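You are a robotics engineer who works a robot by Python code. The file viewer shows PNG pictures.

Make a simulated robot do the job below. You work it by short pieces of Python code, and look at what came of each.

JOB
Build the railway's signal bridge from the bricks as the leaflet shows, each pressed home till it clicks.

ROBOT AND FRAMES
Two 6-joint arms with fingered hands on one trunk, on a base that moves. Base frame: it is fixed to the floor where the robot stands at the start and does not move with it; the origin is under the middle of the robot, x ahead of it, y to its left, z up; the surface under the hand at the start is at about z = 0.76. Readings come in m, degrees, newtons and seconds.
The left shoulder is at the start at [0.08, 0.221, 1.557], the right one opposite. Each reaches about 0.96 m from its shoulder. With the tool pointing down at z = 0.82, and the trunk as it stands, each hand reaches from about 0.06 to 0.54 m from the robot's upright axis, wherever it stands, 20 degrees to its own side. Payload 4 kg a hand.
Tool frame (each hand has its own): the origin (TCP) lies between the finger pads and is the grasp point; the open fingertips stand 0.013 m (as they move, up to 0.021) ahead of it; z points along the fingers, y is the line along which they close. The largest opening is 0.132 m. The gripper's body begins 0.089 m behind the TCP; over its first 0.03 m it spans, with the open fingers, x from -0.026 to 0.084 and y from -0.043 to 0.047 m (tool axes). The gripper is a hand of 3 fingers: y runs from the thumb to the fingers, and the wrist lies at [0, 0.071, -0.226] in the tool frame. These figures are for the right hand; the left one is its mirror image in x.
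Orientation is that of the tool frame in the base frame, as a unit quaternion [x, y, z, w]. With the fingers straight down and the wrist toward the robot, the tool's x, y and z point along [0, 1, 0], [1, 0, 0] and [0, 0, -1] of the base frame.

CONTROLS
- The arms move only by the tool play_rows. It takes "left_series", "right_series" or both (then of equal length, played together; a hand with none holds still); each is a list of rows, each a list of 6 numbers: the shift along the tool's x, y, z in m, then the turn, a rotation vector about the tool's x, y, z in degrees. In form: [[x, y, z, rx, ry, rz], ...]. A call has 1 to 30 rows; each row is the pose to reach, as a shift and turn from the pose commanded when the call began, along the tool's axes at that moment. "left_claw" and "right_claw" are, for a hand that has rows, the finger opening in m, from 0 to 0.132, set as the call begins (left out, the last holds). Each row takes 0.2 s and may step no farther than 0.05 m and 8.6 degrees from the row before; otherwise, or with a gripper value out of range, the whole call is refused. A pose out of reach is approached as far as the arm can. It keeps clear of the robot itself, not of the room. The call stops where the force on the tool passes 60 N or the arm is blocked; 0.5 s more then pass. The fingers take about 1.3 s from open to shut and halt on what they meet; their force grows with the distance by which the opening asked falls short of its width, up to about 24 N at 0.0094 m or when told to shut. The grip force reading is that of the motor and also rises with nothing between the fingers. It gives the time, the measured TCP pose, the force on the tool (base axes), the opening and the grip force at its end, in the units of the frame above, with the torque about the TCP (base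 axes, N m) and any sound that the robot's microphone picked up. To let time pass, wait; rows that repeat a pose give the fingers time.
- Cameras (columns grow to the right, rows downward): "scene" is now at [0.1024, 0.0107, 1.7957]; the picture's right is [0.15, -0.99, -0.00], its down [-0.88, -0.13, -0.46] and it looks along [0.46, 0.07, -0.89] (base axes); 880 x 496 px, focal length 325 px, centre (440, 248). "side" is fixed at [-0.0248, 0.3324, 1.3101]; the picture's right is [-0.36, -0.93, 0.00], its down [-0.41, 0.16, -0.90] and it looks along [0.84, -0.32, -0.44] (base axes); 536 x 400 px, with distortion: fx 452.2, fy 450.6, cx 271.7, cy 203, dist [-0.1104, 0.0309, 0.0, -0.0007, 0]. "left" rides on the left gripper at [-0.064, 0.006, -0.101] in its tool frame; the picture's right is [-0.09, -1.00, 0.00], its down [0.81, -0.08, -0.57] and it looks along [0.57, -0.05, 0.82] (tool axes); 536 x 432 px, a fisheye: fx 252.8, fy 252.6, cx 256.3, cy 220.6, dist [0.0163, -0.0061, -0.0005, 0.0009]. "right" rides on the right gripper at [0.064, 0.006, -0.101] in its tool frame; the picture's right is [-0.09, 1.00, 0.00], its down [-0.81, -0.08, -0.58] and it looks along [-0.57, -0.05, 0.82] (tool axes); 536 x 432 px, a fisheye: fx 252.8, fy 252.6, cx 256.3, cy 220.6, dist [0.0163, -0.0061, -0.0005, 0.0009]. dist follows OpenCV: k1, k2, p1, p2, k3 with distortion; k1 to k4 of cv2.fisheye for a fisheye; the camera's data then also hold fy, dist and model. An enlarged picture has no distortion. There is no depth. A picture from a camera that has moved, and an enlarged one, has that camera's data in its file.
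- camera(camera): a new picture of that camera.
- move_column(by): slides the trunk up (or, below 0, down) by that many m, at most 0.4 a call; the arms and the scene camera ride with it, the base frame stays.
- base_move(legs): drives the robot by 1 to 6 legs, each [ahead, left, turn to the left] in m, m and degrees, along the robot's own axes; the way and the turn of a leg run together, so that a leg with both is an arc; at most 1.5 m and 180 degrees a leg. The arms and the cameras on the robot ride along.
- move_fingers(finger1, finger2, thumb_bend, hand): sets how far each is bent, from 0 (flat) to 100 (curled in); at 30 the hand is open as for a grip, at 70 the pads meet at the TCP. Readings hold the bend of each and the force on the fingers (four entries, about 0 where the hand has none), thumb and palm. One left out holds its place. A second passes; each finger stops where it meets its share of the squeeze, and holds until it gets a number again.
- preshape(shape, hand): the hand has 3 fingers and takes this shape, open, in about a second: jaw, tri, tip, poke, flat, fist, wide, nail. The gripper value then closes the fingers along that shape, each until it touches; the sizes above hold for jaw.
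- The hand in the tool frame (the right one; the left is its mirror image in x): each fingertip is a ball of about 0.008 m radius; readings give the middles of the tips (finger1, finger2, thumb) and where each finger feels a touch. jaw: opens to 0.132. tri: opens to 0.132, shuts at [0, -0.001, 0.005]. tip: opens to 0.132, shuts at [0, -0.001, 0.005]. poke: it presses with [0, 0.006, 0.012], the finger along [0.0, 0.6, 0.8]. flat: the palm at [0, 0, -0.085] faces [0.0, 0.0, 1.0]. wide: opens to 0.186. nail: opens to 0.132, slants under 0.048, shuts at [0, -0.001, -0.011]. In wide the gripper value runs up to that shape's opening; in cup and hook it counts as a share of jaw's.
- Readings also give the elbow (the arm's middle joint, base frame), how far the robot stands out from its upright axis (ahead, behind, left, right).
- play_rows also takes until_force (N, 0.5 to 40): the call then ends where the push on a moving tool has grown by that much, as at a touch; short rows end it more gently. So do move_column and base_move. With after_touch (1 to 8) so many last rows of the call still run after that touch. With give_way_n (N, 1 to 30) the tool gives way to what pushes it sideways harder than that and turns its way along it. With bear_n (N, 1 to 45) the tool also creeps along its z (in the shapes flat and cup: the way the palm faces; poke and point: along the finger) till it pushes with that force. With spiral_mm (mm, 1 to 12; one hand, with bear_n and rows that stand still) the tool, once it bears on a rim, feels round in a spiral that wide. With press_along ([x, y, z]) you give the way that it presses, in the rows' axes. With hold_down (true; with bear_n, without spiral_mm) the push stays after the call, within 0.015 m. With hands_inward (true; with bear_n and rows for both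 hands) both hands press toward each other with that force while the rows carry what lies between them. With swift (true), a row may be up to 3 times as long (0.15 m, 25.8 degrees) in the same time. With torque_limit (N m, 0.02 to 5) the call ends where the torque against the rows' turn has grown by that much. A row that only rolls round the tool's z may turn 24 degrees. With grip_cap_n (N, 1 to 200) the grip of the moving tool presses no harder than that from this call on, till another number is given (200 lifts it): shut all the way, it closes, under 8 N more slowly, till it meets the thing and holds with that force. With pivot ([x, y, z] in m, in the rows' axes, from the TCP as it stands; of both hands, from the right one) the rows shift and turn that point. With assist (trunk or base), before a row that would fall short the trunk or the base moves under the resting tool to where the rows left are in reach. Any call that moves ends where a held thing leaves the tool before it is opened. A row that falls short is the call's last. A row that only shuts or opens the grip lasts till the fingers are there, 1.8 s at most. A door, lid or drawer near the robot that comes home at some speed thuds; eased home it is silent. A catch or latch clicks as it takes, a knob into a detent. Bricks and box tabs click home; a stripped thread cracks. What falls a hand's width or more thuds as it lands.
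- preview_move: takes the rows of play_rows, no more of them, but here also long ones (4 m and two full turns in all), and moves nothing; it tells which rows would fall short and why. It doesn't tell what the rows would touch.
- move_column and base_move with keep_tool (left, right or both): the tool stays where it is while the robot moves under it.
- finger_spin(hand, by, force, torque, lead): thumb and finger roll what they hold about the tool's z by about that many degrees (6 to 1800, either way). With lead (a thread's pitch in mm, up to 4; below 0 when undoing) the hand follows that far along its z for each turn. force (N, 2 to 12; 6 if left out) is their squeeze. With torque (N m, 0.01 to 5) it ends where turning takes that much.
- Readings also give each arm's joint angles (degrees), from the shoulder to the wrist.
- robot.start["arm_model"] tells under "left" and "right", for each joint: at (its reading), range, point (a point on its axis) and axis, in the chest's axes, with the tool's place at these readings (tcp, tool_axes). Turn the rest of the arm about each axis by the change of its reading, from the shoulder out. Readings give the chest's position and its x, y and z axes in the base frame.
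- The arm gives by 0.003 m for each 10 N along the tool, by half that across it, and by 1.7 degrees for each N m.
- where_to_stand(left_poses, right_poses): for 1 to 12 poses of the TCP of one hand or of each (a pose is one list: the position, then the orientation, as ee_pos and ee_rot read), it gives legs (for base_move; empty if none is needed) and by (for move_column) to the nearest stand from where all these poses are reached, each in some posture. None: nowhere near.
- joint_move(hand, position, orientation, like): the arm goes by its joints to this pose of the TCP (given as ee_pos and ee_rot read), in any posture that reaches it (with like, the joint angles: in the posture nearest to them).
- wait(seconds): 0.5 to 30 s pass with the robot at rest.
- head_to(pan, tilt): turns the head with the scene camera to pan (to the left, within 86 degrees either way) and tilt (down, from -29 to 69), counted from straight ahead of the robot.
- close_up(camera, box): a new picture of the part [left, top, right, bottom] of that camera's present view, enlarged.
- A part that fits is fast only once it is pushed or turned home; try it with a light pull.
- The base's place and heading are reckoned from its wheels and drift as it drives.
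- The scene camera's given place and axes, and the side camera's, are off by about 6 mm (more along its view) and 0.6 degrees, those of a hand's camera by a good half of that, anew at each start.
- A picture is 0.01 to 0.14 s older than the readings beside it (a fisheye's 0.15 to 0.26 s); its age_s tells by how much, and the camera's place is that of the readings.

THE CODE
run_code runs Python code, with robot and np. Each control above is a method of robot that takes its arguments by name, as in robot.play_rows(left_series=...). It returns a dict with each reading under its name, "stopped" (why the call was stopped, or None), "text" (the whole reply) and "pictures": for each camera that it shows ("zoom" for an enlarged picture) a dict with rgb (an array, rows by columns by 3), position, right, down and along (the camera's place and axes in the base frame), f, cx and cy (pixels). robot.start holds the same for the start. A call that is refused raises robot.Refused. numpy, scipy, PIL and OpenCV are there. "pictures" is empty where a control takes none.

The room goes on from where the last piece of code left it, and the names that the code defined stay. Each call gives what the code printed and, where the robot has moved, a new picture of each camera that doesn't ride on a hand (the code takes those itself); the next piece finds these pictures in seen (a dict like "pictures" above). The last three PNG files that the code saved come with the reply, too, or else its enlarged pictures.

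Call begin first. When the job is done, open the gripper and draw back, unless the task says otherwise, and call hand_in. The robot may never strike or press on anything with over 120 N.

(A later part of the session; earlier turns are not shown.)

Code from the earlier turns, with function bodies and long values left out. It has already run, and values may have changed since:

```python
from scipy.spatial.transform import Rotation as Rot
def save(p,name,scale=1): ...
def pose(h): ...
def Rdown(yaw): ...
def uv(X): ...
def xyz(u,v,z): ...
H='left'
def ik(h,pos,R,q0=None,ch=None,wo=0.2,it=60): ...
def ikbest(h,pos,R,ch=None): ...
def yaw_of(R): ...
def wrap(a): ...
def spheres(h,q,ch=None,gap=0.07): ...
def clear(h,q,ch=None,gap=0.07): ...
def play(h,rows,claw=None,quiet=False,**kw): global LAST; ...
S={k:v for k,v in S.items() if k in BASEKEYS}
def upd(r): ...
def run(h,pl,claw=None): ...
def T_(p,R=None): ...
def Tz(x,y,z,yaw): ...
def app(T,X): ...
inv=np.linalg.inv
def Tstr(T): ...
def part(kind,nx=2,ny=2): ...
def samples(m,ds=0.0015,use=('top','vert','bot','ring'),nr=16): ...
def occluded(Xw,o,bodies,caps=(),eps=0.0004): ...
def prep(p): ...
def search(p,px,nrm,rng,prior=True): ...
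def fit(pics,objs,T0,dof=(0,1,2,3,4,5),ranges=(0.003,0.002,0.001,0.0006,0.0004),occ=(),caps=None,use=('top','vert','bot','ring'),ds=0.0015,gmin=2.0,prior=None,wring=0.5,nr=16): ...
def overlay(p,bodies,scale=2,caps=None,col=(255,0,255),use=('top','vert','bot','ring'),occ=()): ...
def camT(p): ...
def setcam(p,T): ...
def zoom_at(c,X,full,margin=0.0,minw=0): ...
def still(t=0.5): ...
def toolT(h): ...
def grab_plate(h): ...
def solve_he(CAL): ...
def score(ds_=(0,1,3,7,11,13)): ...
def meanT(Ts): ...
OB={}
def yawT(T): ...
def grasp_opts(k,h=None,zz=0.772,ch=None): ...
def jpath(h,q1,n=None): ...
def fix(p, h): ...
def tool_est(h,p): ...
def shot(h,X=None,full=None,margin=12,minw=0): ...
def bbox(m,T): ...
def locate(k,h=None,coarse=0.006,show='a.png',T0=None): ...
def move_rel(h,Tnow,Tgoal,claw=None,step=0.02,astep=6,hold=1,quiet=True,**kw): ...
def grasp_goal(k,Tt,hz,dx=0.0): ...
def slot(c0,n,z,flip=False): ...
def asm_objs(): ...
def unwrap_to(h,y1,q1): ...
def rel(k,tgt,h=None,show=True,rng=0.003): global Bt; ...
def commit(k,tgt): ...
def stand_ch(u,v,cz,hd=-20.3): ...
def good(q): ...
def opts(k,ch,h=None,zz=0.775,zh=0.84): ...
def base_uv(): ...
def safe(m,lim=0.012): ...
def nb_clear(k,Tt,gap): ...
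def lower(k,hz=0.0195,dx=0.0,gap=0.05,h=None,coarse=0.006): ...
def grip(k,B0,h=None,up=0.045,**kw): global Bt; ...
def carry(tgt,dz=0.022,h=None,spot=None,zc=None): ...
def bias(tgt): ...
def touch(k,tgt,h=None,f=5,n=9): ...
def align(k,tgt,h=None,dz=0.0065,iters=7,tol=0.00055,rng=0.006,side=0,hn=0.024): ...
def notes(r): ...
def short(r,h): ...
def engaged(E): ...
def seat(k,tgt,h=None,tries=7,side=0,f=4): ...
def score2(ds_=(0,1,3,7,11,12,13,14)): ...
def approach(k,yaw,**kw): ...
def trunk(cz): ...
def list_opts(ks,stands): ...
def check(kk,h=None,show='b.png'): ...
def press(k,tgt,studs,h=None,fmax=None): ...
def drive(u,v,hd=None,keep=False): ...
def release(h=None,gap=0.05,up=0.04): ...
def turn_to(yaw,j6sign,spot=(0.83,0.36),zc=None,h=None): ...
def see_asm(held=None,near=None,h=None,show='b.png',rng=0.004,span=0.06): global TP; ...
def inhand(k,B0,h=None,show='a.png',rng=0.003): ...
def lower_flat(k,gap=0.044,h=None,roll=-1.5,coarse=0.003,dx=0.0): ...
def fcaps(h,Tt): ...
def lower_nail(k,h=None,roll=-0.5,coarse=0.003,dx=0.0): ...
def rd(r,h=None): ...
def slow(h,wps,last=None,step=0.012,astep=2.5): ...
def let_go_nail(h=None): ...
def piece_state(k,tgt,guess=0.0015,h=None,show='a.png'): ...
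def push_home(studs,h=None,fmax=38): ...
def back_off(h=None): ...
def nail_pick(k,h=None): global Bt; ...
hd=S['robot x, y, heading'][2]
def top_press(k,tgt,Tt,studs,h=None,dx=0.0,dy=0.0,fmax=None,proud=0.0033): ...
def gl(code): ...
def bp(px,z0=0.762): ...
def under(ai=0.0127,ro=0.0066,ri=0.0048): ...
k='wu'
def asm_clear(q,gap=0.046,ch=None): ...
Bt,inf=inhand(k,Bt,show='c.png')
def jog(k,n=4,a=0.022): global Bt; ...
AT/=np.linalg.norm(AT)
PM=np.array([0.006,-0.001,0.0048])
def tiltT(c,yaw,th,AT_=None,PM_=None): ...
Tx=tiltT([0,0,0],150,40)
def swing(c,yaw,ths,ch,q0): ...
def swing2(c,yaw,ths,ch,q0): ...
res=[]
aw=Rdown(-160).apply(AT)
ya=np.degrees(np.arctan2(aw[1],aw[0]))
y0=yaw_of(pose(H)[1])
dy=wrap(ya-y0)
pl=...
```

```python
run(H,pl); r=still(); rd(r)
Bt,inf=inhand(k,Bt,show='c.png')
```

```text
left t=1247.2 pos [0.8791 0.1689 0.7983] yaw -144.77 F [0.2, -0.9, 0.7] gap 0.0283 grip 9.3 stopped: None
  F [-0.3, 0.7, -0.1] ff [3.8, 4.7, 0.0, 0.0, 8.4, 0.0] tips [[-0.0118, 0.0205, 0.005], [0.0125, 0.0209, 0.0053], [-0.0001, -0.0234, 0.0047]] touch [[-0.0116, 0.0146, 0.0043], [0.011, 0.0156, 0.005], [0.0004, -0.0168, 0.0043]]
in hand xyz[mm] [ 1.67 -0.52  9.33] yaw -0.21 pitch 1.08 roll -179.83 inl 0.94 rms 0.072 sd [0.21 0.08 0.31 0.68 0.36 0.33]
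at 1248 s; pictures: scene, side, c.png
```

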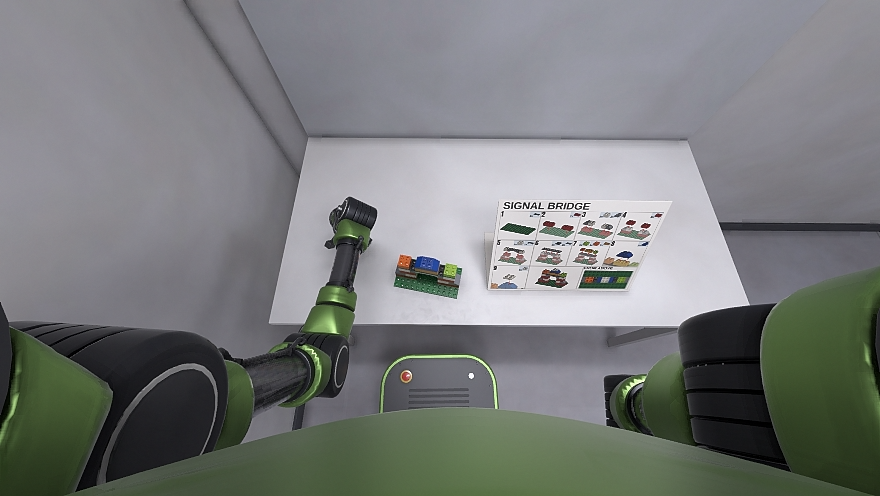

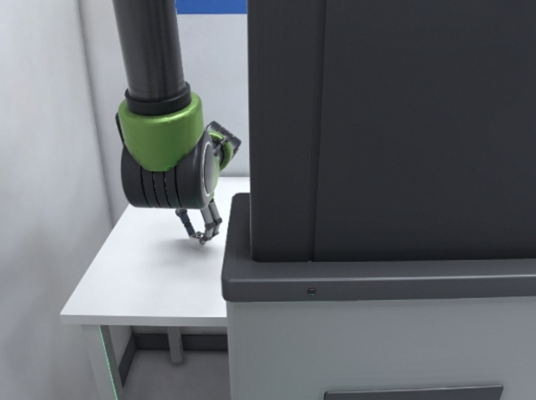

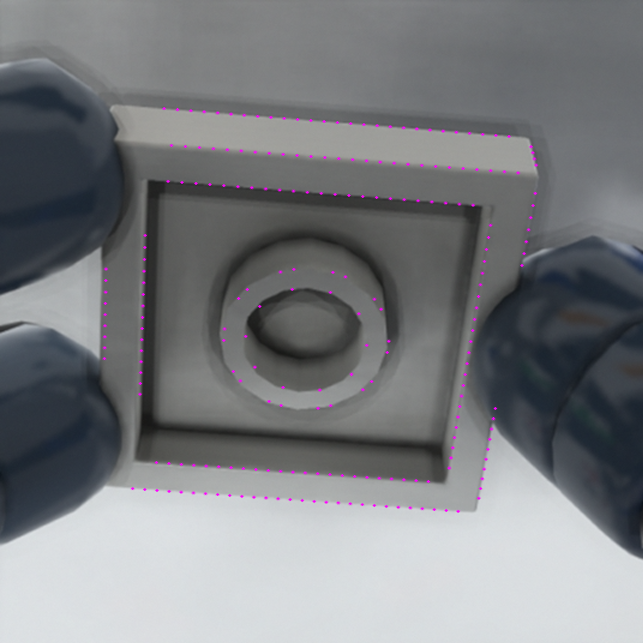

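```python
drive(0.30,0.29,keep=True); trunk(1.385)
pl,m=slow(H,[(xyz(0.78,0.52,0.785),0)]); run(H,pl); still()
r=play(H,[[0,0,0.001*i,0,0,0] for i in range(1,16)],until_force=2); still()
play(H,[[0]*6]*3,claw=0.046,quiet=True); still()
Tt=shot(H)['tool']; Tw=Tt@Bt; OB[k]=Tz(Tw[0,3],Tw[1,3],0.7658,yawT(Tw))
play(H,[[0,0,-0.01,0,0,0],[0,0,-0.03,0,0,0],[0,0,-0.05,0,0,0]]); still()
T,z,inf=locate(k,coarse=0.003)
print(S['left_bend'],S['left_fingertips'])
for f1 in (30,10,0,85,100):
    r=upd(robot.move_fingers(finger1=f1,hand=H)); print(f1,r['left_bend'],r['left_fingertips'],r['left_finger forces'])
    if f1 in(0,100): save(shot(H)['rgb'],'b.png' if f1==0 else 'c.png')
```

```text
base [0.2965 0.2868] -19.4 None hand [0.7605 0.4687 0.7984]
chest [0.383, 0.1602, 1.386] hand [0.8778 0.165  0.7984] right [ 0.2141 -0.5481  0.9799] None
plan n=5 tilt 0 dqmax 2 end err 0.0000 q [-9, -1, 0, 97, -36, -78, -115] {'leaf': (0.285, 'fore'), 'wall': (0.266, 'upper'), 'back': (0.355, 'wrist'), 'struct': (0.085, 'wrist'), 'table': (0.01, 'finger')}
left t=1255.0 pos [0.9159 0.2073 0.7874] yaw -145.03 F [0.1, 0.1, 0.2] gap 0.0283 grip 9.0 stopped: None
left t=1258.8 pos [0.9145 0.2077 0.7738] yaw -145.03 F [-0.3, 0.0, 1.6] gap 0.0283 grip 8.8 stopped: stopped in row 14 (force)
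left t=1263.1 pos [0.9139 0.2061 0.824 ] yaw -145.03 F [0.1, 0.1, 0.6] gap 0.0456 grip 0.0 stopped: None
locate wu xyz[mm] [914.86 206.78 765.04] yaw -54.75 pitch 0.00 roll 0.00 inl 0.9 rms 0.065 | in tool xyz[mm] [ 0.4  -0.37 58.06] yaw -0.14 pitch -0.08 roll -179.22
[56.0, 56.0, 56.0] [[-0.0115, 0.0315, 0.0046], [0.0117, 0.0305, 0.0063], [-0.0002, -0.0322, 0.0036]]
30 [42.0, 56.0, 56.0] [[-0.0124, 0.0545, 0.0058], [0.0117, 0.0305, 0.0063], [-0.0002, -0.0322, 0.0036]] [0.0, 0.0, 0.0, 0.1, 0.0, 0.0]
10 [26.0, 56.0, 56.0] [[-0.0118, 0.0793, 0.001], [0.0117, 0.0305, 0.0063], [-0.0002, -0.0322, 0.0036]] [0.1, 0.0, 0.0, 0.0, 0.1, 0.0]
0 [10.0, 56.0, 56.0] [[-0.0114, 0.0939, -0.0062], [0.0117, 0.0305, 0.0063], [-0.0002, -0.0322, 0.0036]] [0.1, 0.0, 0.1, 0.0, 0.1, 0.0]
85 [33.0, 56.0, 56.0] [[-0.0121, 0.0694, 0.0057], [0.0117, 0.0305, 0.0063], [-0.0002, -0.0322, 0.0036]] [0.0, 0.0, 0.0, 0.0, 0.0, 0.0]
100 [50.0, 56.0, 56.0] [[-0.0118, 0.0386, 0.0106], [0.0117, 0.0305, 0.0063], [-0.0002, -0.0322, 0.0036]] [0.0, 0.0, 0.1, 0.0, 0.0, 0.0]
at 1271 s; pictures: scene, side, a.png, b.png, c.png
```

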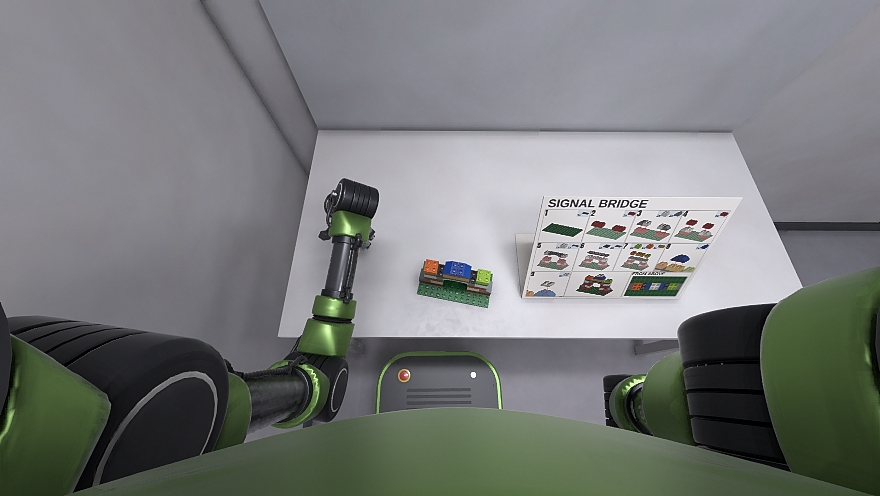

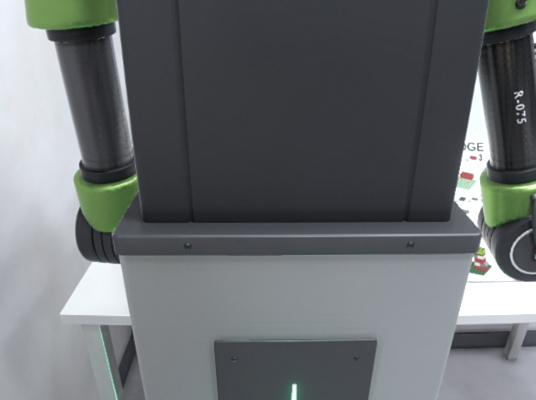

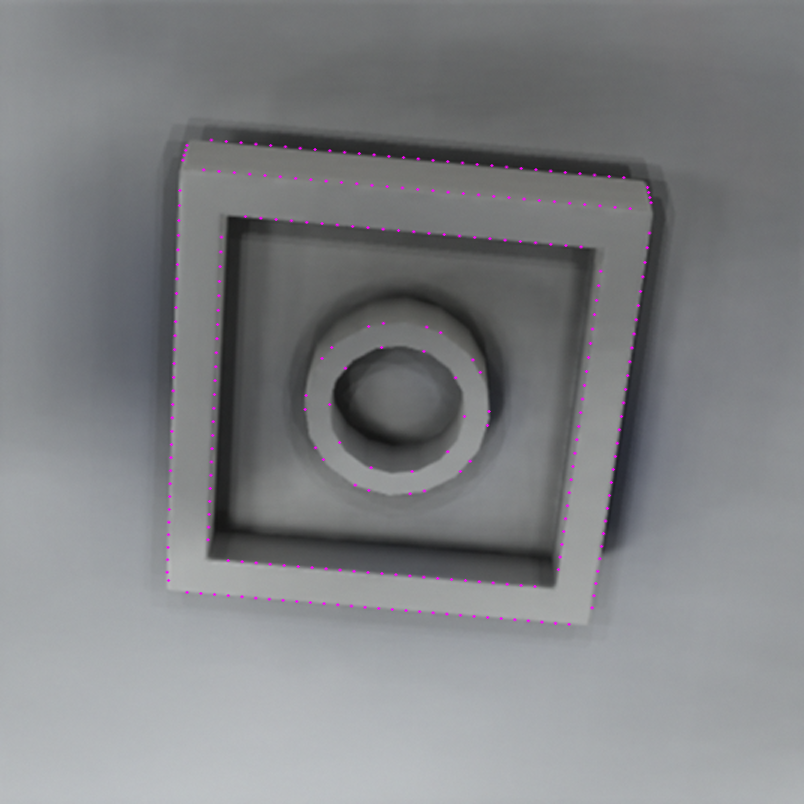

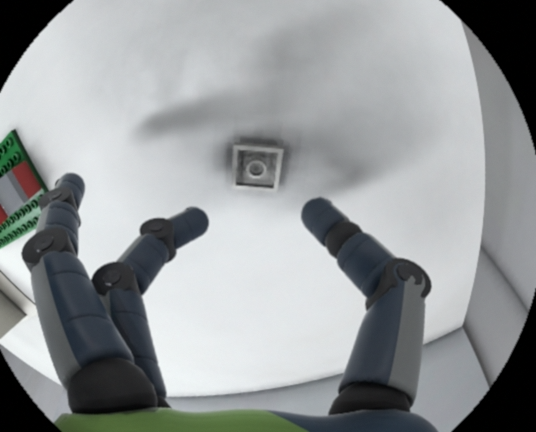

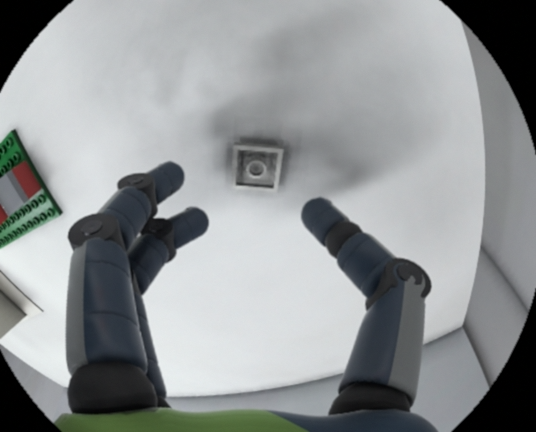

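```python
for i in range(4):
    r=still(1.0); print(r['left_bend'],r['left_fingertips'],r['left_finger forces'],r['left_shape'])
save(shot(H)['rgb'],'c.png')
```

```text
[65.0, 56.0, 56.0] [[-0.0119, 0.0158, 0.0053], [0.0117, 0.0305, 0.0063], [-0.0002, -0.0322, 0.0036]] [0.0, 0.1, 0.0, 0.0, 0.0, 0.0] fingers
[77.0, 56.0, 56.0] [[-0.012, -0.0051, -0.0026], [0.0117, 0.0305, 0.0063], [-0.0002, -0.0322, 0.0036]] [0.0, 0.1, 0.0, 0.0, 0.0, 0.0] fingers
[86.0, 56.0, 56.0] [[-0.0123, -0.0184, -0.0144], [0.0117, 0.0305, 0.0063], [-0.0002, -0.0322, 0.0036]] [0.1, 0.0, 0.0, 0.0, 0.0, 0.0] fingers
[89.0, 56.0, 56.0] [[-0.0123, -0.0213, -0.0212], [0.0117, 0.0305, 0.0063], [-0.0002, -0.0322, 0.0036]] [0.1, 0.0, 0.1, 0.1, 0.1, 0.0] fingers
at 1275 s; pictures: scene, side, c.png
```

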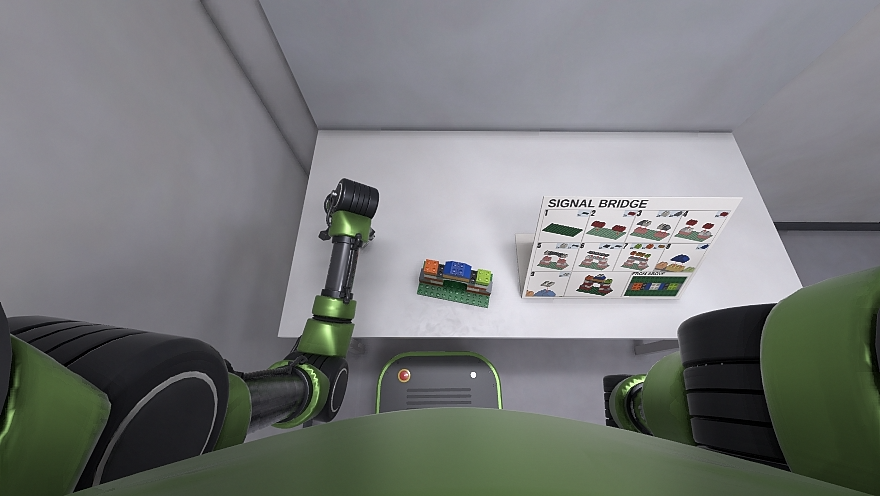

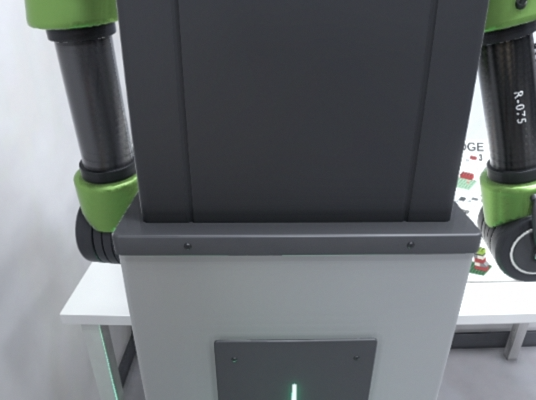

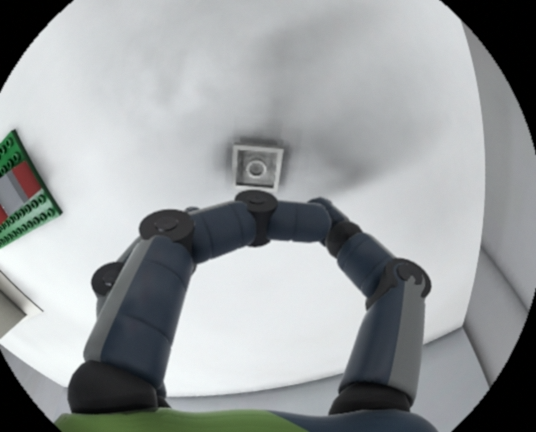

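```python
for i in range(3):
    r=still(2.0); print(r['left_bend'],r['left_fingertips'],r['left_finger forces'],r['left_shape'])
save(shot(H)['rgb'],'c.png')
```

```text
[96.0, 56.0, 56.0] [[-0.0125, -0.0217, -0.0359], [0.0117, 0.0305, 0.0063], [-0.0002, -0.0322, 0.0036]] [0.1, 0.0, 0.0, 0.0, 0.1, 0.1] fingers
[100.0, 56.0, 56.0] [[-0.0121, -0.0223, -0.0428], [0.0117, 0.0305, 0.0063], [-0.0002, -0.0322, 0.0036]] [0.0, 0.1, 0.0, 0.0, 0.0, 0.1] fingers
[100.0, 56.0, 56.0] [[-0.0121, -0.0223, -0.0428], [0.0117, 0.0305, 0.0063], [-0.0002, -0.0322, 0.0036]] [0.0, 0.0, 0.1, 0.1, 0.0, 0.1] fingers
at 1281 s; pictures: scene, side, c.png
```

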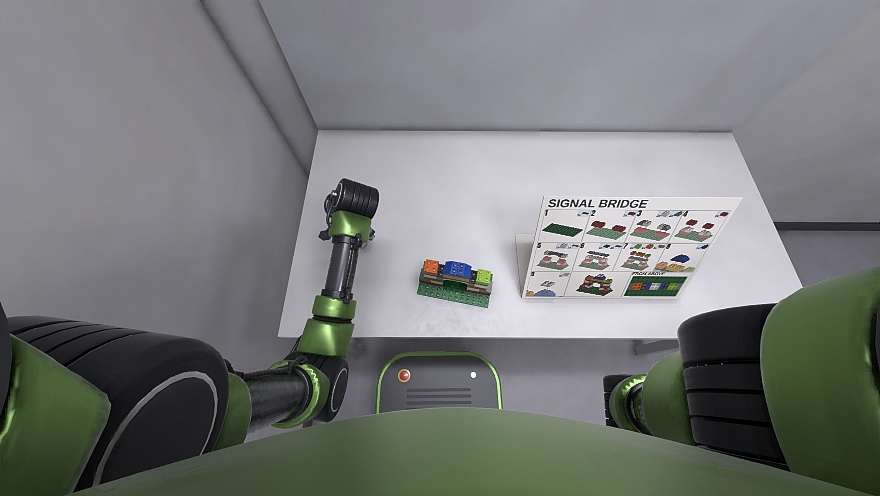

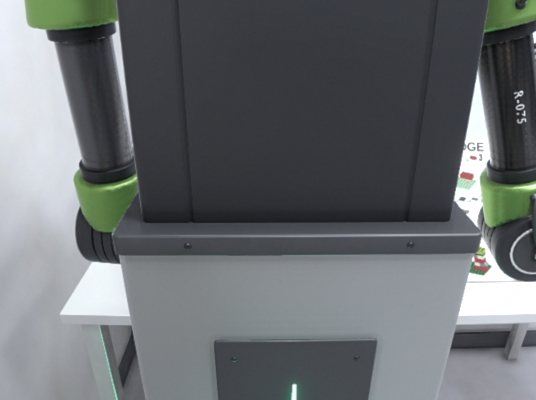

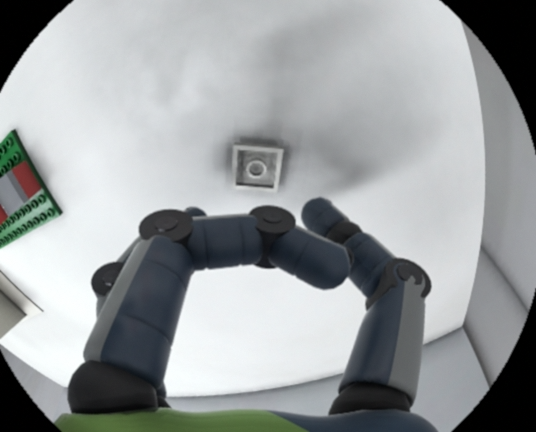

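```python
AT=np.array([-0.012,0.044,0.0]); AT/=np.linalg.norm(AT); PM=np.array([-0.006,-0.001,0.0048])
aw=Rdown(0).apply(AT); off=np.degrees(np.arctan2(aw[1],aw[0])); print('axis yaw - hand yaw',off)
c_=OB[k][:3,3].copy(); c_[2]=0.7697; print(uv(c_))
bu=base_uv()
for st in [(bu[0],bu[1],1.386),(0.30,0.25,1.386),(0.30,0.22,1.386),(0.30,0.33,1.386),(0.30,0.29,1.42),(0.27,0.25,1.36)]:
    ch=stand_ch(*st,hd)
    for ay in (-144.75,-155,-165):
        yaw=ay-off
        for q0 in ikbest(H,c_,Rdown(yaw),ch):
            Q1,e1,m1=swing2(c_,yaw,[0,-10,-20,-30,-40],ch,q0); Q2,e2,m2=swing2(c_,yaw,[0,10,20,30,40,50,54],ch,q0); Q=np.r_[Q1[::-1],Q2]
            print(np.round(st,2),ay,'e %.4f %.4f'%(e1,e2),'dq %.0f'%np.abs(np.diff(Q,axis=0)).max(),np.round(Q[0]).astype(int).tolist(),np.round(Q[-1]).astype(int).tolist(),{a:float(min(m1[a],m2[a])) for a in('wrist','cam','struct')})
```

```text
axis yaw - hand yaw -15.255118703057777
[0.78   0.5209 0.7697]
[0.3  0.29 1.39] -144.75 e 0.0000 0.0326 dq 37 [4, -17, 0, 104, -20, -45, -91] [-17, 46, 0, 6, -54, -102, -98] {'wrist': 0.049, 'cam': 0.027, 'struct': 0.076}
[0.3  0.29 1.39] -155 e 0.0000 0.0091 dq 25 [10, -15, 0, 103, -5, -42, -113] [-20, 34, 0, 28, -61, -102, -111] {'wrist': 0.041, 'cam': 0.027, 'struct': 0.053}
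[0.3  0.29 1.39] -165 e 0.0000 0.0000 dq 17 [14, -13, 0, 101, 10, -43, -134] [-23, 31, 0, 32, -66, -96, -115] {'wrist': 0.034, 'cam': 0.027, 'struct': 0.026}
[0.3  0.25 1.39] -144.75 e 0.0000 0.0230 dq 42 [12, -16, 0, 103, -13, -43, -102] [-14, 45, 0, 6, -57, -99, -100] {'wrist': 0.045, 'cam': 0.027, 'struct': 0.068}
[0.3  0.25 1.39] -155 e 0.0000 0.0000 dq 20 [17, -14, 0, 102, 3, -42, -124] [-17, 37, 0, 20, -63, -97, -108] {'wrist': 0.034, 'cam': 0.027, 'struct': 0.047}
[0.3  0.25 1.39] -165 e 0.0000 0.0000 dq 16 [21, -12, 0, 100, 17, -45, -144] [-19, 26, 0, 41, -68, -94, -119] {'wrist': 0.034, 'cam': 0.027, 'struct': 0.02}
[0.3  0.22 1.39] -144.75 e 0.0000 0.0145 dq 31 [18, -15, 0, 102, -7, -42, -111] [-11, 36, 0, 26, -61, -102, -110] {'wrist': 0.041, 'cam': 0.027, 'struct': 0.062}
[0.3  0.22 1.39] -155 e 0.0000 0.0000 dq 18 [23, -13, 0, 100, 9, -43, -133] [-14, 33, 0, 28, -66, -96, -113] {'wrist': 0.034, 'cam': 0.027, 'struct': 0.042}
[0.3  0.22 1.39] -165 e 0.0000 0.0000 dq 16 [26, -10, 0, 98, 21, -46, -151] [-16, 24, 0, 44, -69, -92, -122] {'wrist': 0.034, 'cam': 0.027, 'struct': 0.016}
[0.3  0.33 1.39] -144.75 e 0.0000 0.0405 dq 33 [-5, -17, 0, 104, -28, -49, -80] [-22, 47, 0, 6, -51, -105, -96] {'wrist': 0.053, 'cam': 0.027, 'struct': 0.083}
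[0.3  0.33 1.39] -155 e 0.0000 0.0191 dq 32 [1, -16, 0, 104, -14, -43, -100] [-25, 36, 0, 26, -58, -105, -108] {'wrist': 0.043, 'cam': 0.027, 'struct': 0.06}
[0.3  0.33 1.39] -165 e 0.0000 0.0000 dq 20 [5, -15, 0, 102, 1, -42, -122] [-28, 39, 0, 17, -63, -97, -106] {'wrist': 0.034, 'cam': 0.027, 'struct': 0.035}
[0.3  0.29 1.42] -144.75 e 0.0000 0.0485 dq 26 [4, -16, 0, 97, -23, -40, -87] [-18, 34, 0, 27, -55, -107, -105] {'wrist': 0.053, 'cam': 0.027, 'struct': 0.085}
[0.3  0.29 1.42] -155 e 0.0000 0.0355 dq 35 [9, -15, 0, 96, -6, -36, -112] [-21, 43, 0, 6, -59, -95, -99] {'wrist': 0.052, 'cam': 0.027, 'struct': 0.068}
[0.3  0.29 1.42] -165 e 0.0000 0.0121 dq 27 [13, -13, 0, 95, 11, -37, -135] [-24, 32, 0, 26, -65, -94, -109] {'wrist': 0.041, 'cam': 0.027, 'struct': 0.043}
[0.27 0.25 1.36] -144.75 e 0.0000 0.0289 dq 39 [11, -12, 0, 104, -13, -48, -102] [-13, 48, 0, 6, -58, -100, -102] {'wrist': 0.048, 'cam': 0.027, 'struct': 0.064}
[0.27 0.25 1.36] -155 e 0.0000 0.0102 dq 22 [15, -10, 0, 103, 1, -47, -122] [-16, 42, 0, 16, -64, -96, -109] {'wrist': 0.036, 'cam': 0.027, 'struct': 0.043}
[0.27 0.25 1.36] -165 e 0.0000 0.0000 dq 16 [19, -8, 0, 100, 14, -49, -140] [-18, 30, 0, 39, -68, -94, -121] {'wrist': 0.034, 'cam': 0.027, 'struct': 0.015}
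at 1281 s; pictures: none, as the robot has not moved
```

```python
yaw=-144.75-off
for u_ in (0.34,0.37,0.40):
  for v_ in (0.18,0.23,0.28):
    for z_ in (1.386,1.43):
        ch=stand_ch(u_,v_,z_,hd)
        for q0 in ikbest(H,c_,Rdown(yaw),ch):
            Q1,e1,m1=swing2(c_,yaw,[0,-10,-20,-30,-40],ch,q0); Q2,e2,m2=swing2(c_,yaw,[0,10,20,30,40,50,54],ch,q0); Q=np.r_[Q1[::-1],Q2]
            if max(e1,e2)<0.001: print((u_,v_,z_),'dq %.0f'%np.abs(np.diff(Q,axis=0)).max(),np.round(Q[0]).astype(int).tolist(),np.round(Q[-1]).astype(int).tolist(),{a:float(min(m1[a],m2[a])) for a in('wrist','cam','struct')})
```

```text
(0.34, 0.18, 1.386) dq 16 [29, -18, 0, 105, 5, -41, -128] [-7, 27, 0, 39, -64, -101, -115] {'wrist': 0.034, 'cam': 0.027, 'struct': 0.046}
(0.34, 0.23, 1.386) dq 17 [19, -21, 0, 107, -6, -41, -112] [-13, 29, 0, 35, -61, -104, -112] {'wrist': 0.034, 'cam': 0.027, 'struct': 0.055}
(0.34, 0.28, 1.386) dq 19 [7, -23, 0, 108, -18, -43, -94] [-18, 34, 0, 26, -57, -107, -106] {'wrist': 0.034, 'cam': 0.027, 'struct': 0.065}
(0.37, 0.18, 1.386) dq 17 [33, -22, 0, 107, 9, -41, -134] [-7, 20, 0, 51, -65, -103, -120] {'wrist': 0.034, 'cam': 0.027, 'struct': 0.039}
(0.37, 0.18, 1.43) dq 19 [33, -20, 0, 99, 11, -34, -136] [-7, 27, 0, 29, -63, -97, -107] {'wrist': 0.034, 'cam': 0.027, 'struct': 0.063}
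(0.37, 0.23, 1.386) dq 15 [22, -25, 0, 110, -3, -39, -116] [-13, 21, 0, 48, -62, -107, -116] {'wrist': 0.034, 'cam': 0.027, 'struct': 0.049}
(0.37, 0.23, 1.43) dq 20 [22, -23, 0, 101, -3, -32, -116] [-13, 31, 0, 23, -59, -100, -102] {'wrist': 0.034, 'cam': 0.027, 'struct': 0.071}
(0.37, 0.28, 1.386) dq 16 [9, -27, 0, 111, -18, -41, -95] [-19, 25, 0, 43, -58, -111, -112] {'wrist': 0.034, 'cam': 0.027, 'struct': 0.062}
(0.4, 0.18, 1.386) dq 19 [38, -25, 0, 110, 15, -41, -141] [-8, 14, 0, 60, -65, -104, -122] {'wrist': 0.034, 'cam': 0.027, 'struct': 0.032}
(0.4, 0.18, 1.43) dq 22 [38, -23, 0, 101, 17, -34, -144] [-8, 19, 0, 44, -63, -100, -112] {'wrist': 0.034, 'cam': 0.027, 'struct': 0.059}
(0.4, 0.23, 1.386) dq 16 [26, -29, 0, 112, 1, -37, -122] [-14, 15, 0, 57, -63, -110, -119] {'wrist': 0.034, 'cam': 0.027, 'struct': 0.043}
(0.4, 0.23, 1.43) dq 19 [26, -27, 0, 104, 2, -30, -123] [-14, 21, 0, 41, -60, -104, -108] {'wrist': 0.034, 'cam': 0.027, 'struct': 0.067}
(0.4, 0.28, 1.43) dq 18 [10, -30, 0, 105, -20, -32, -94] [-20, 25, 0, 34, -55, -107, -103] {'wrist': 0.034, 'cam': 0.027, 'struct': 0.078}
at 1281 s; pictures: none, as the robot has not moved
```

```python
upd(robot.move_fingers(finger1=55,thumb_bend=55,hand=H)); r=still(5.0); print(r['left_bend'])
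upd(robot.move_fingers(finger2=100,hand=H)); r=still(8.0); print(r['left_bend'],r['left_fingertips'])
drive(0.34,0.22,keep=True)
def rows_to(Ts,T0=None):
    T0=T_(*pose(H)) if T0 is None else T0
    return [list(map(float,np.r_[(inv(T0)@T)[:3,3],Rot.from_matrix((inv(T0)@T)[:3,:3]).as_rotvec(degrees=True)])) for T in Ts]
print(robot.preview_move(left_series=rows_to([tiltT(c_+[0,0,dz],yaw,th) for dz,th in [(0.05,0),(0.04,-20),(0.035,-40),(0,-40),(0.015,-40),(0.02,-20),(0.02,0),(0.02,20),(0.02,40),(0.02,54),(0.008,54)]]))['text'][:700])
```

```text
[55.0, 56.0, 55.0]
[55.0, 100.0, 55.0] [[-0.0117, 0.0332, 0.005], [0.0118, -0.0209, -0.0437], [-0.0002, -0.0343, 0.0044]]
base [0.3458 0.2207] -19.2 None hand [0.7773 0.52   0.8247]
every row is in reach
left fingertips at the last pose, as now bent (base frame): [[0.889, 0.187, 0.774], [0.962, 0.184, 0.796], [0.943, 0.228, 0.78]]
at 1299 s; pictures: scene, side
```

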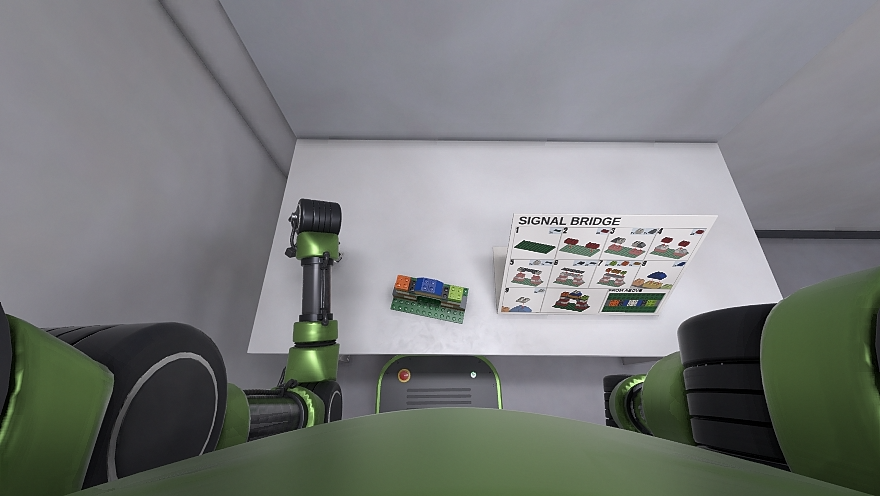

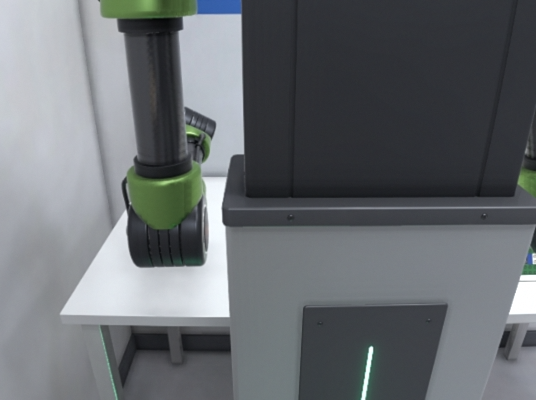

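```python
def go(Ts,**kw):
    r=play(H,rows_to(Ts),quiet=True,**kw); r2=still(); return r
def path(T0,T1,step=0.01,astep=4):
    D=inv(T0)@T1; d_=D[:3,3]; rv=Rot.from_matrix(D[:3,:3]).as_rotvec(degrees=True)
    n_=int(max(1,np.ceil(np.linalg.norm(d_)/step),np.ceil(np.linalg.norm(rv)/astep)))
    return [T0@T_(d_*i/n_,Rot.from_rotvec(rv*i/n_,degrees=True)) for i in range(1,n_+1)]
r=go(path(T_(*pose(H)),tiltT(c_+[0,0,0.055],yaw,0))+[tiltT(c_+[0,0,0.055-0.02*i/10],yaw,-4*i) for i in range(1,11)])
print(r['stopped'],S['left_joint angles'],asm_clear(S['left_joint angles']))
T,z,inf=locate(k,coarse=0.004); save(shot(H)['rgb'],'b.png')
```

```text
None [21.8, -21.7, 0.0, 113.4, -2.2, -45.6, -117.4] (0.151, 'gsb', 'finger')
locate wu xyz[mm] [916.26 207.03 766.28] yaw -54.71 pitch 0.00 roll 0.00 inl 0.96 rms 0.057 | in tool xyz[mm] [-30.47  -5.18  34.65] yaw 14.97 pitch -40.02 roll -179.94
at 1303 s; pictures: scene, side, a.png, b.png
```

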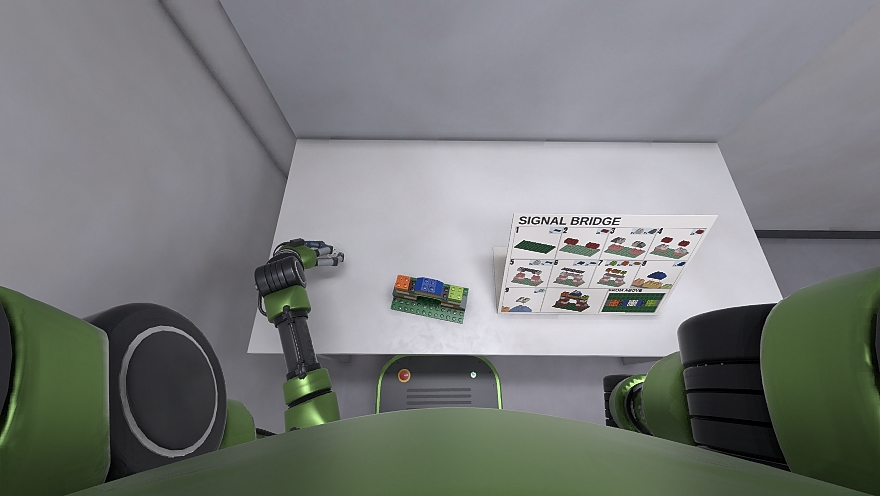

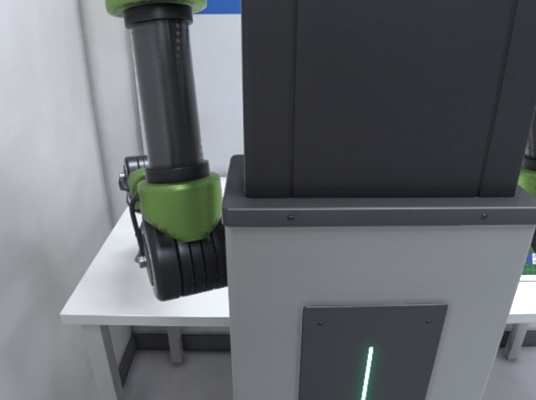

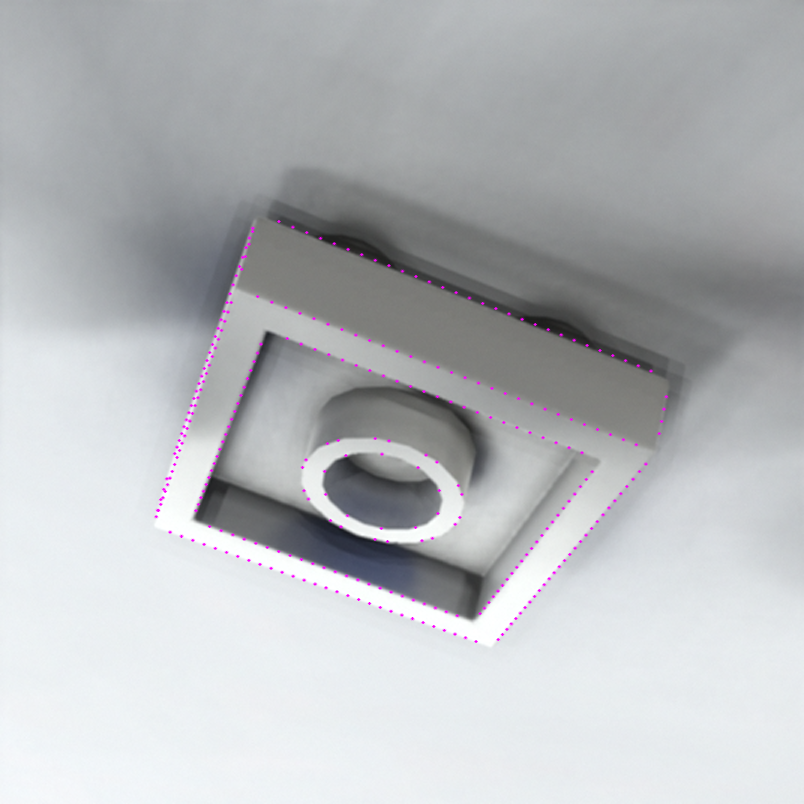

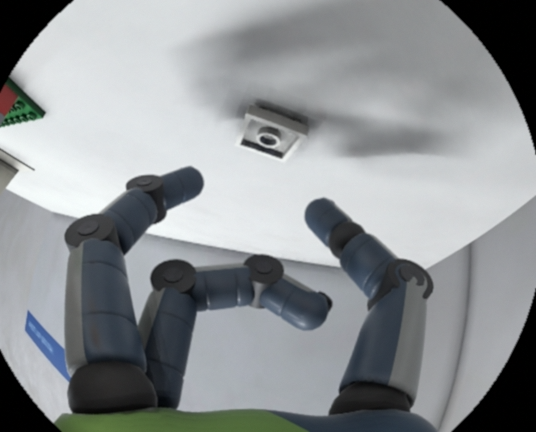

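```python
upd(robot.move_fingers(finger1=57.5,thumb_bend=57.5,hand=H)); r=still(1.5); print(r['left_bend'],r['left_fingertips'])
def pinch_goal(dz,th=-40):
    T=OB[k]; return tiltT(T[:3,3]+[0,0,0.0046+dz],yawT(T)-90-off,th)
def tips_in_plate(Tt,T): return np.round(app(inv(T)@Tt,np.array(S['left_fingertips'])[[0,2]])*1000,1).tolist()
T,z,inf=locate(k,coarse=0.0019,show=None)
move_rel(H,z['tool'],pinch_goal(0.014),until_force=3); still()
for i in range(4):
    T,z,inf=locate(k,coarse=0.0019,show='a.png'); print('  tips',tips_in_plate(z['tool'],T),S['left_ft_force'])
    E=inv(pinch_goal(0))@z['tool']
    if i and (np.abs(E[:3,3]).max()<0.0009 or r['stopped']): break
    r=move_rel(H,z['tool'],pinch_goal(0),until_force=2.5); still()
rd(still()); save(shot(H)['rgb'],'b.png')
```

```text
[57.0, 100.0, 56.0] [[-0.0125, 0.0298, 0.0052], [0.0118, -0.0209, -0.0437], [0.0004, -0.032, 0.0043]]
locate wu xyz[mm] [916.31 207.03 766.22] yaw -54.73 pitch 0.00 roll 0.00 inl 0.98 rms 0.065 | in tool xyz[mm] [-30.43  -5.22  34.71] yaw 14.99 pitch -40.01 roll -179.96
locate wu xyz[mm] [915.11 206.37 765.54] yaw -54.76 pitch 0.00 roll 0.00 inl 0.99 rms 0.067 | in tool xyz[mm] [-17.38  -3.34  19.07] yaw 15.53 pitch -39.90 roll 179.62
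  tips [[1.5, -30.8, 19.1], [-2.2, 32.3, 17.6]] [0.0, 0.7, -1.1]
left t=1308.4 pos [0.9174 0.205  0.7801] yaw -133.05 F [0.1, 0.4, 2.0] gap 0.0466 grip 0.8 stopped: stopped in row 2 (force)
locate wu xyz[mm] [915.06 205.83 764.81] yaw -54.67 pitch 0.00 roll 0.00 inl 0.98 rms 0.072 | in tool xyz[mm] [-11.41  -2.82   9.27] yaw 14.99 pitch -40.14 roll -179.82
  tips [[3.0, -31.8, 8.0], [-1.0, 30.5, 7.3]] [0.0, 0.1, -0.3]
  F [-0.5, -0.1, 1.1] ff [0.0, 0.1, 0.1, 0.0, 0.5, 0.0] tips [[-0.0125, 0.0298, 0.0052], [0.0118, -0.0209, -0.0437], [0.0003, -0.0315, 0.0043]] touch [None, None, [-0.005, -0.0331, 0.0141]]
at 1309 s; pictures: scene, side, a.png, b.png
```

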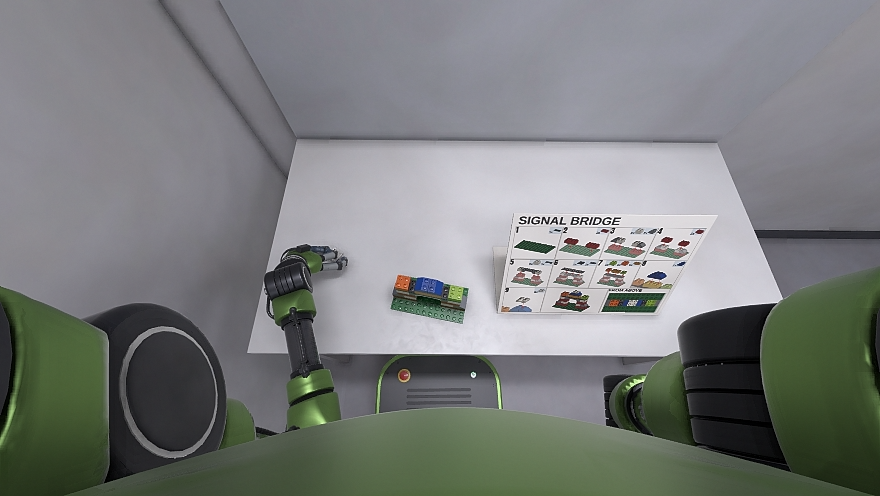

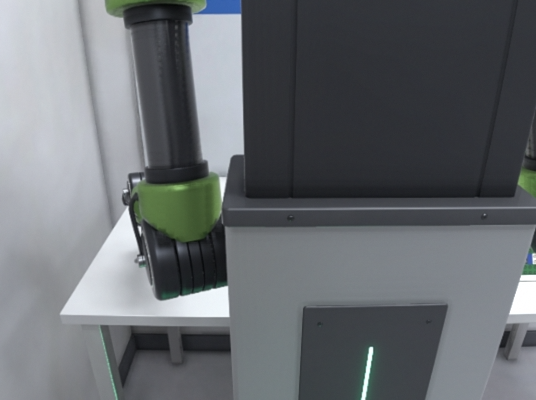

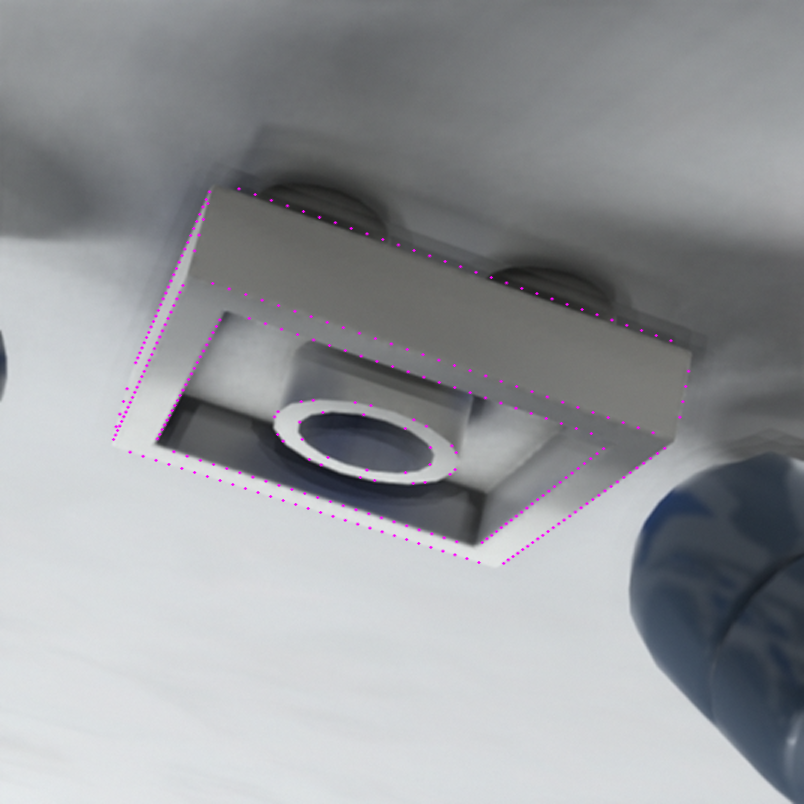

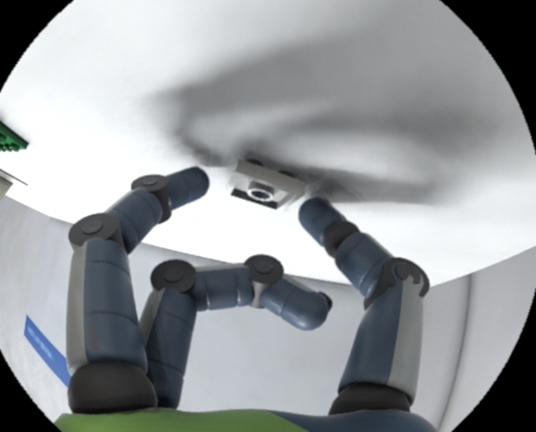

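```python
def down(dz,**kw):
    d_=pose(H)[1].inv().apply([0,0,-dz]); n_=max(1,int(abs(dz)/0.001))
    return play(H,[np.r_[d_*i/n_,0,0,0] for i in range(1,n_+1)]+[np.r_[d_,0,0,0]],quiet=True,**kw)
down(-0.002); still()
upd(robot.move_fingers(finger1=60,thumb_bend=60,hand=H)); r=still(1.5); print(r['left_bend'],r['left_fingertips'])
T,z,inf=locate(k,coarse=0.0019,show=None); print('  tips',tips_in_plate(z['tool'],T))
dn=pose(H)[1].inv().apply([0,0,-1.])
r=play(H,[[0]*6]*8,bear_n=3,press_along=list(map(float,dn))); r=still(); rd(r)
T,z,inf=locate(k,coarse=0.0019,show='a.png'); print('  tips',tips_in_plate(z['tool'],T))
save(shot(H)['rgb'],'b.png')
```

```text
[60.0, 100.0, 60.0] [[-0.0109, 0.0241, 0.0056], [0.0118, -0.0209, -0.0437], [0.0005, -0.0253, 0.0037]]
locate wu xyz[mm] [914.39 206.2  765.26] yaw -54.69 pitch 0.00 roll 0.00 inl 0.94 rms 0.075 | in tool xyz[mm] [-12.83  -2.83   9.6 ] yaw 15.00 pitch -40.28 roll -179.87
  tips [[4.2, -25.5, 8.8], [1.6, 25.2, 9.0]]
left t=1315.3 pos [0.9175 0.2047 0.7798] yaw -133.04 F [-1.2, -1.1, 4.0] gap 0.0367 grip 1.3 stopped: None
  F [0.2, 0.8, 3.1] ff [0.0, 0.1, 0.1, 0.0, 2.6, 0.0] tips [[-0.0109, 0.0241, 0.0056], [0.0118, -0.0209, -0.0437], [0.0011, -0.0265, 0.0028]] touch [None, None, [-0.0048, -0.029, 0.0144]]
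locate wu xyz[mm] [914.82 206.67 767.32] yaw -54.78 pitch 0.00 roll 0.00 inl 0.95 rms 0.075 | in tool xyz[mm] [-11.16  -2.12   7.22] yaw 15.03 pitch -40.14 roll 179.99
  tips [[4.3, -25.3, 5.8], [1.4, 26.7, 6.9]]
at 1316 s; pictures: scene, side, a.png, b.png
```

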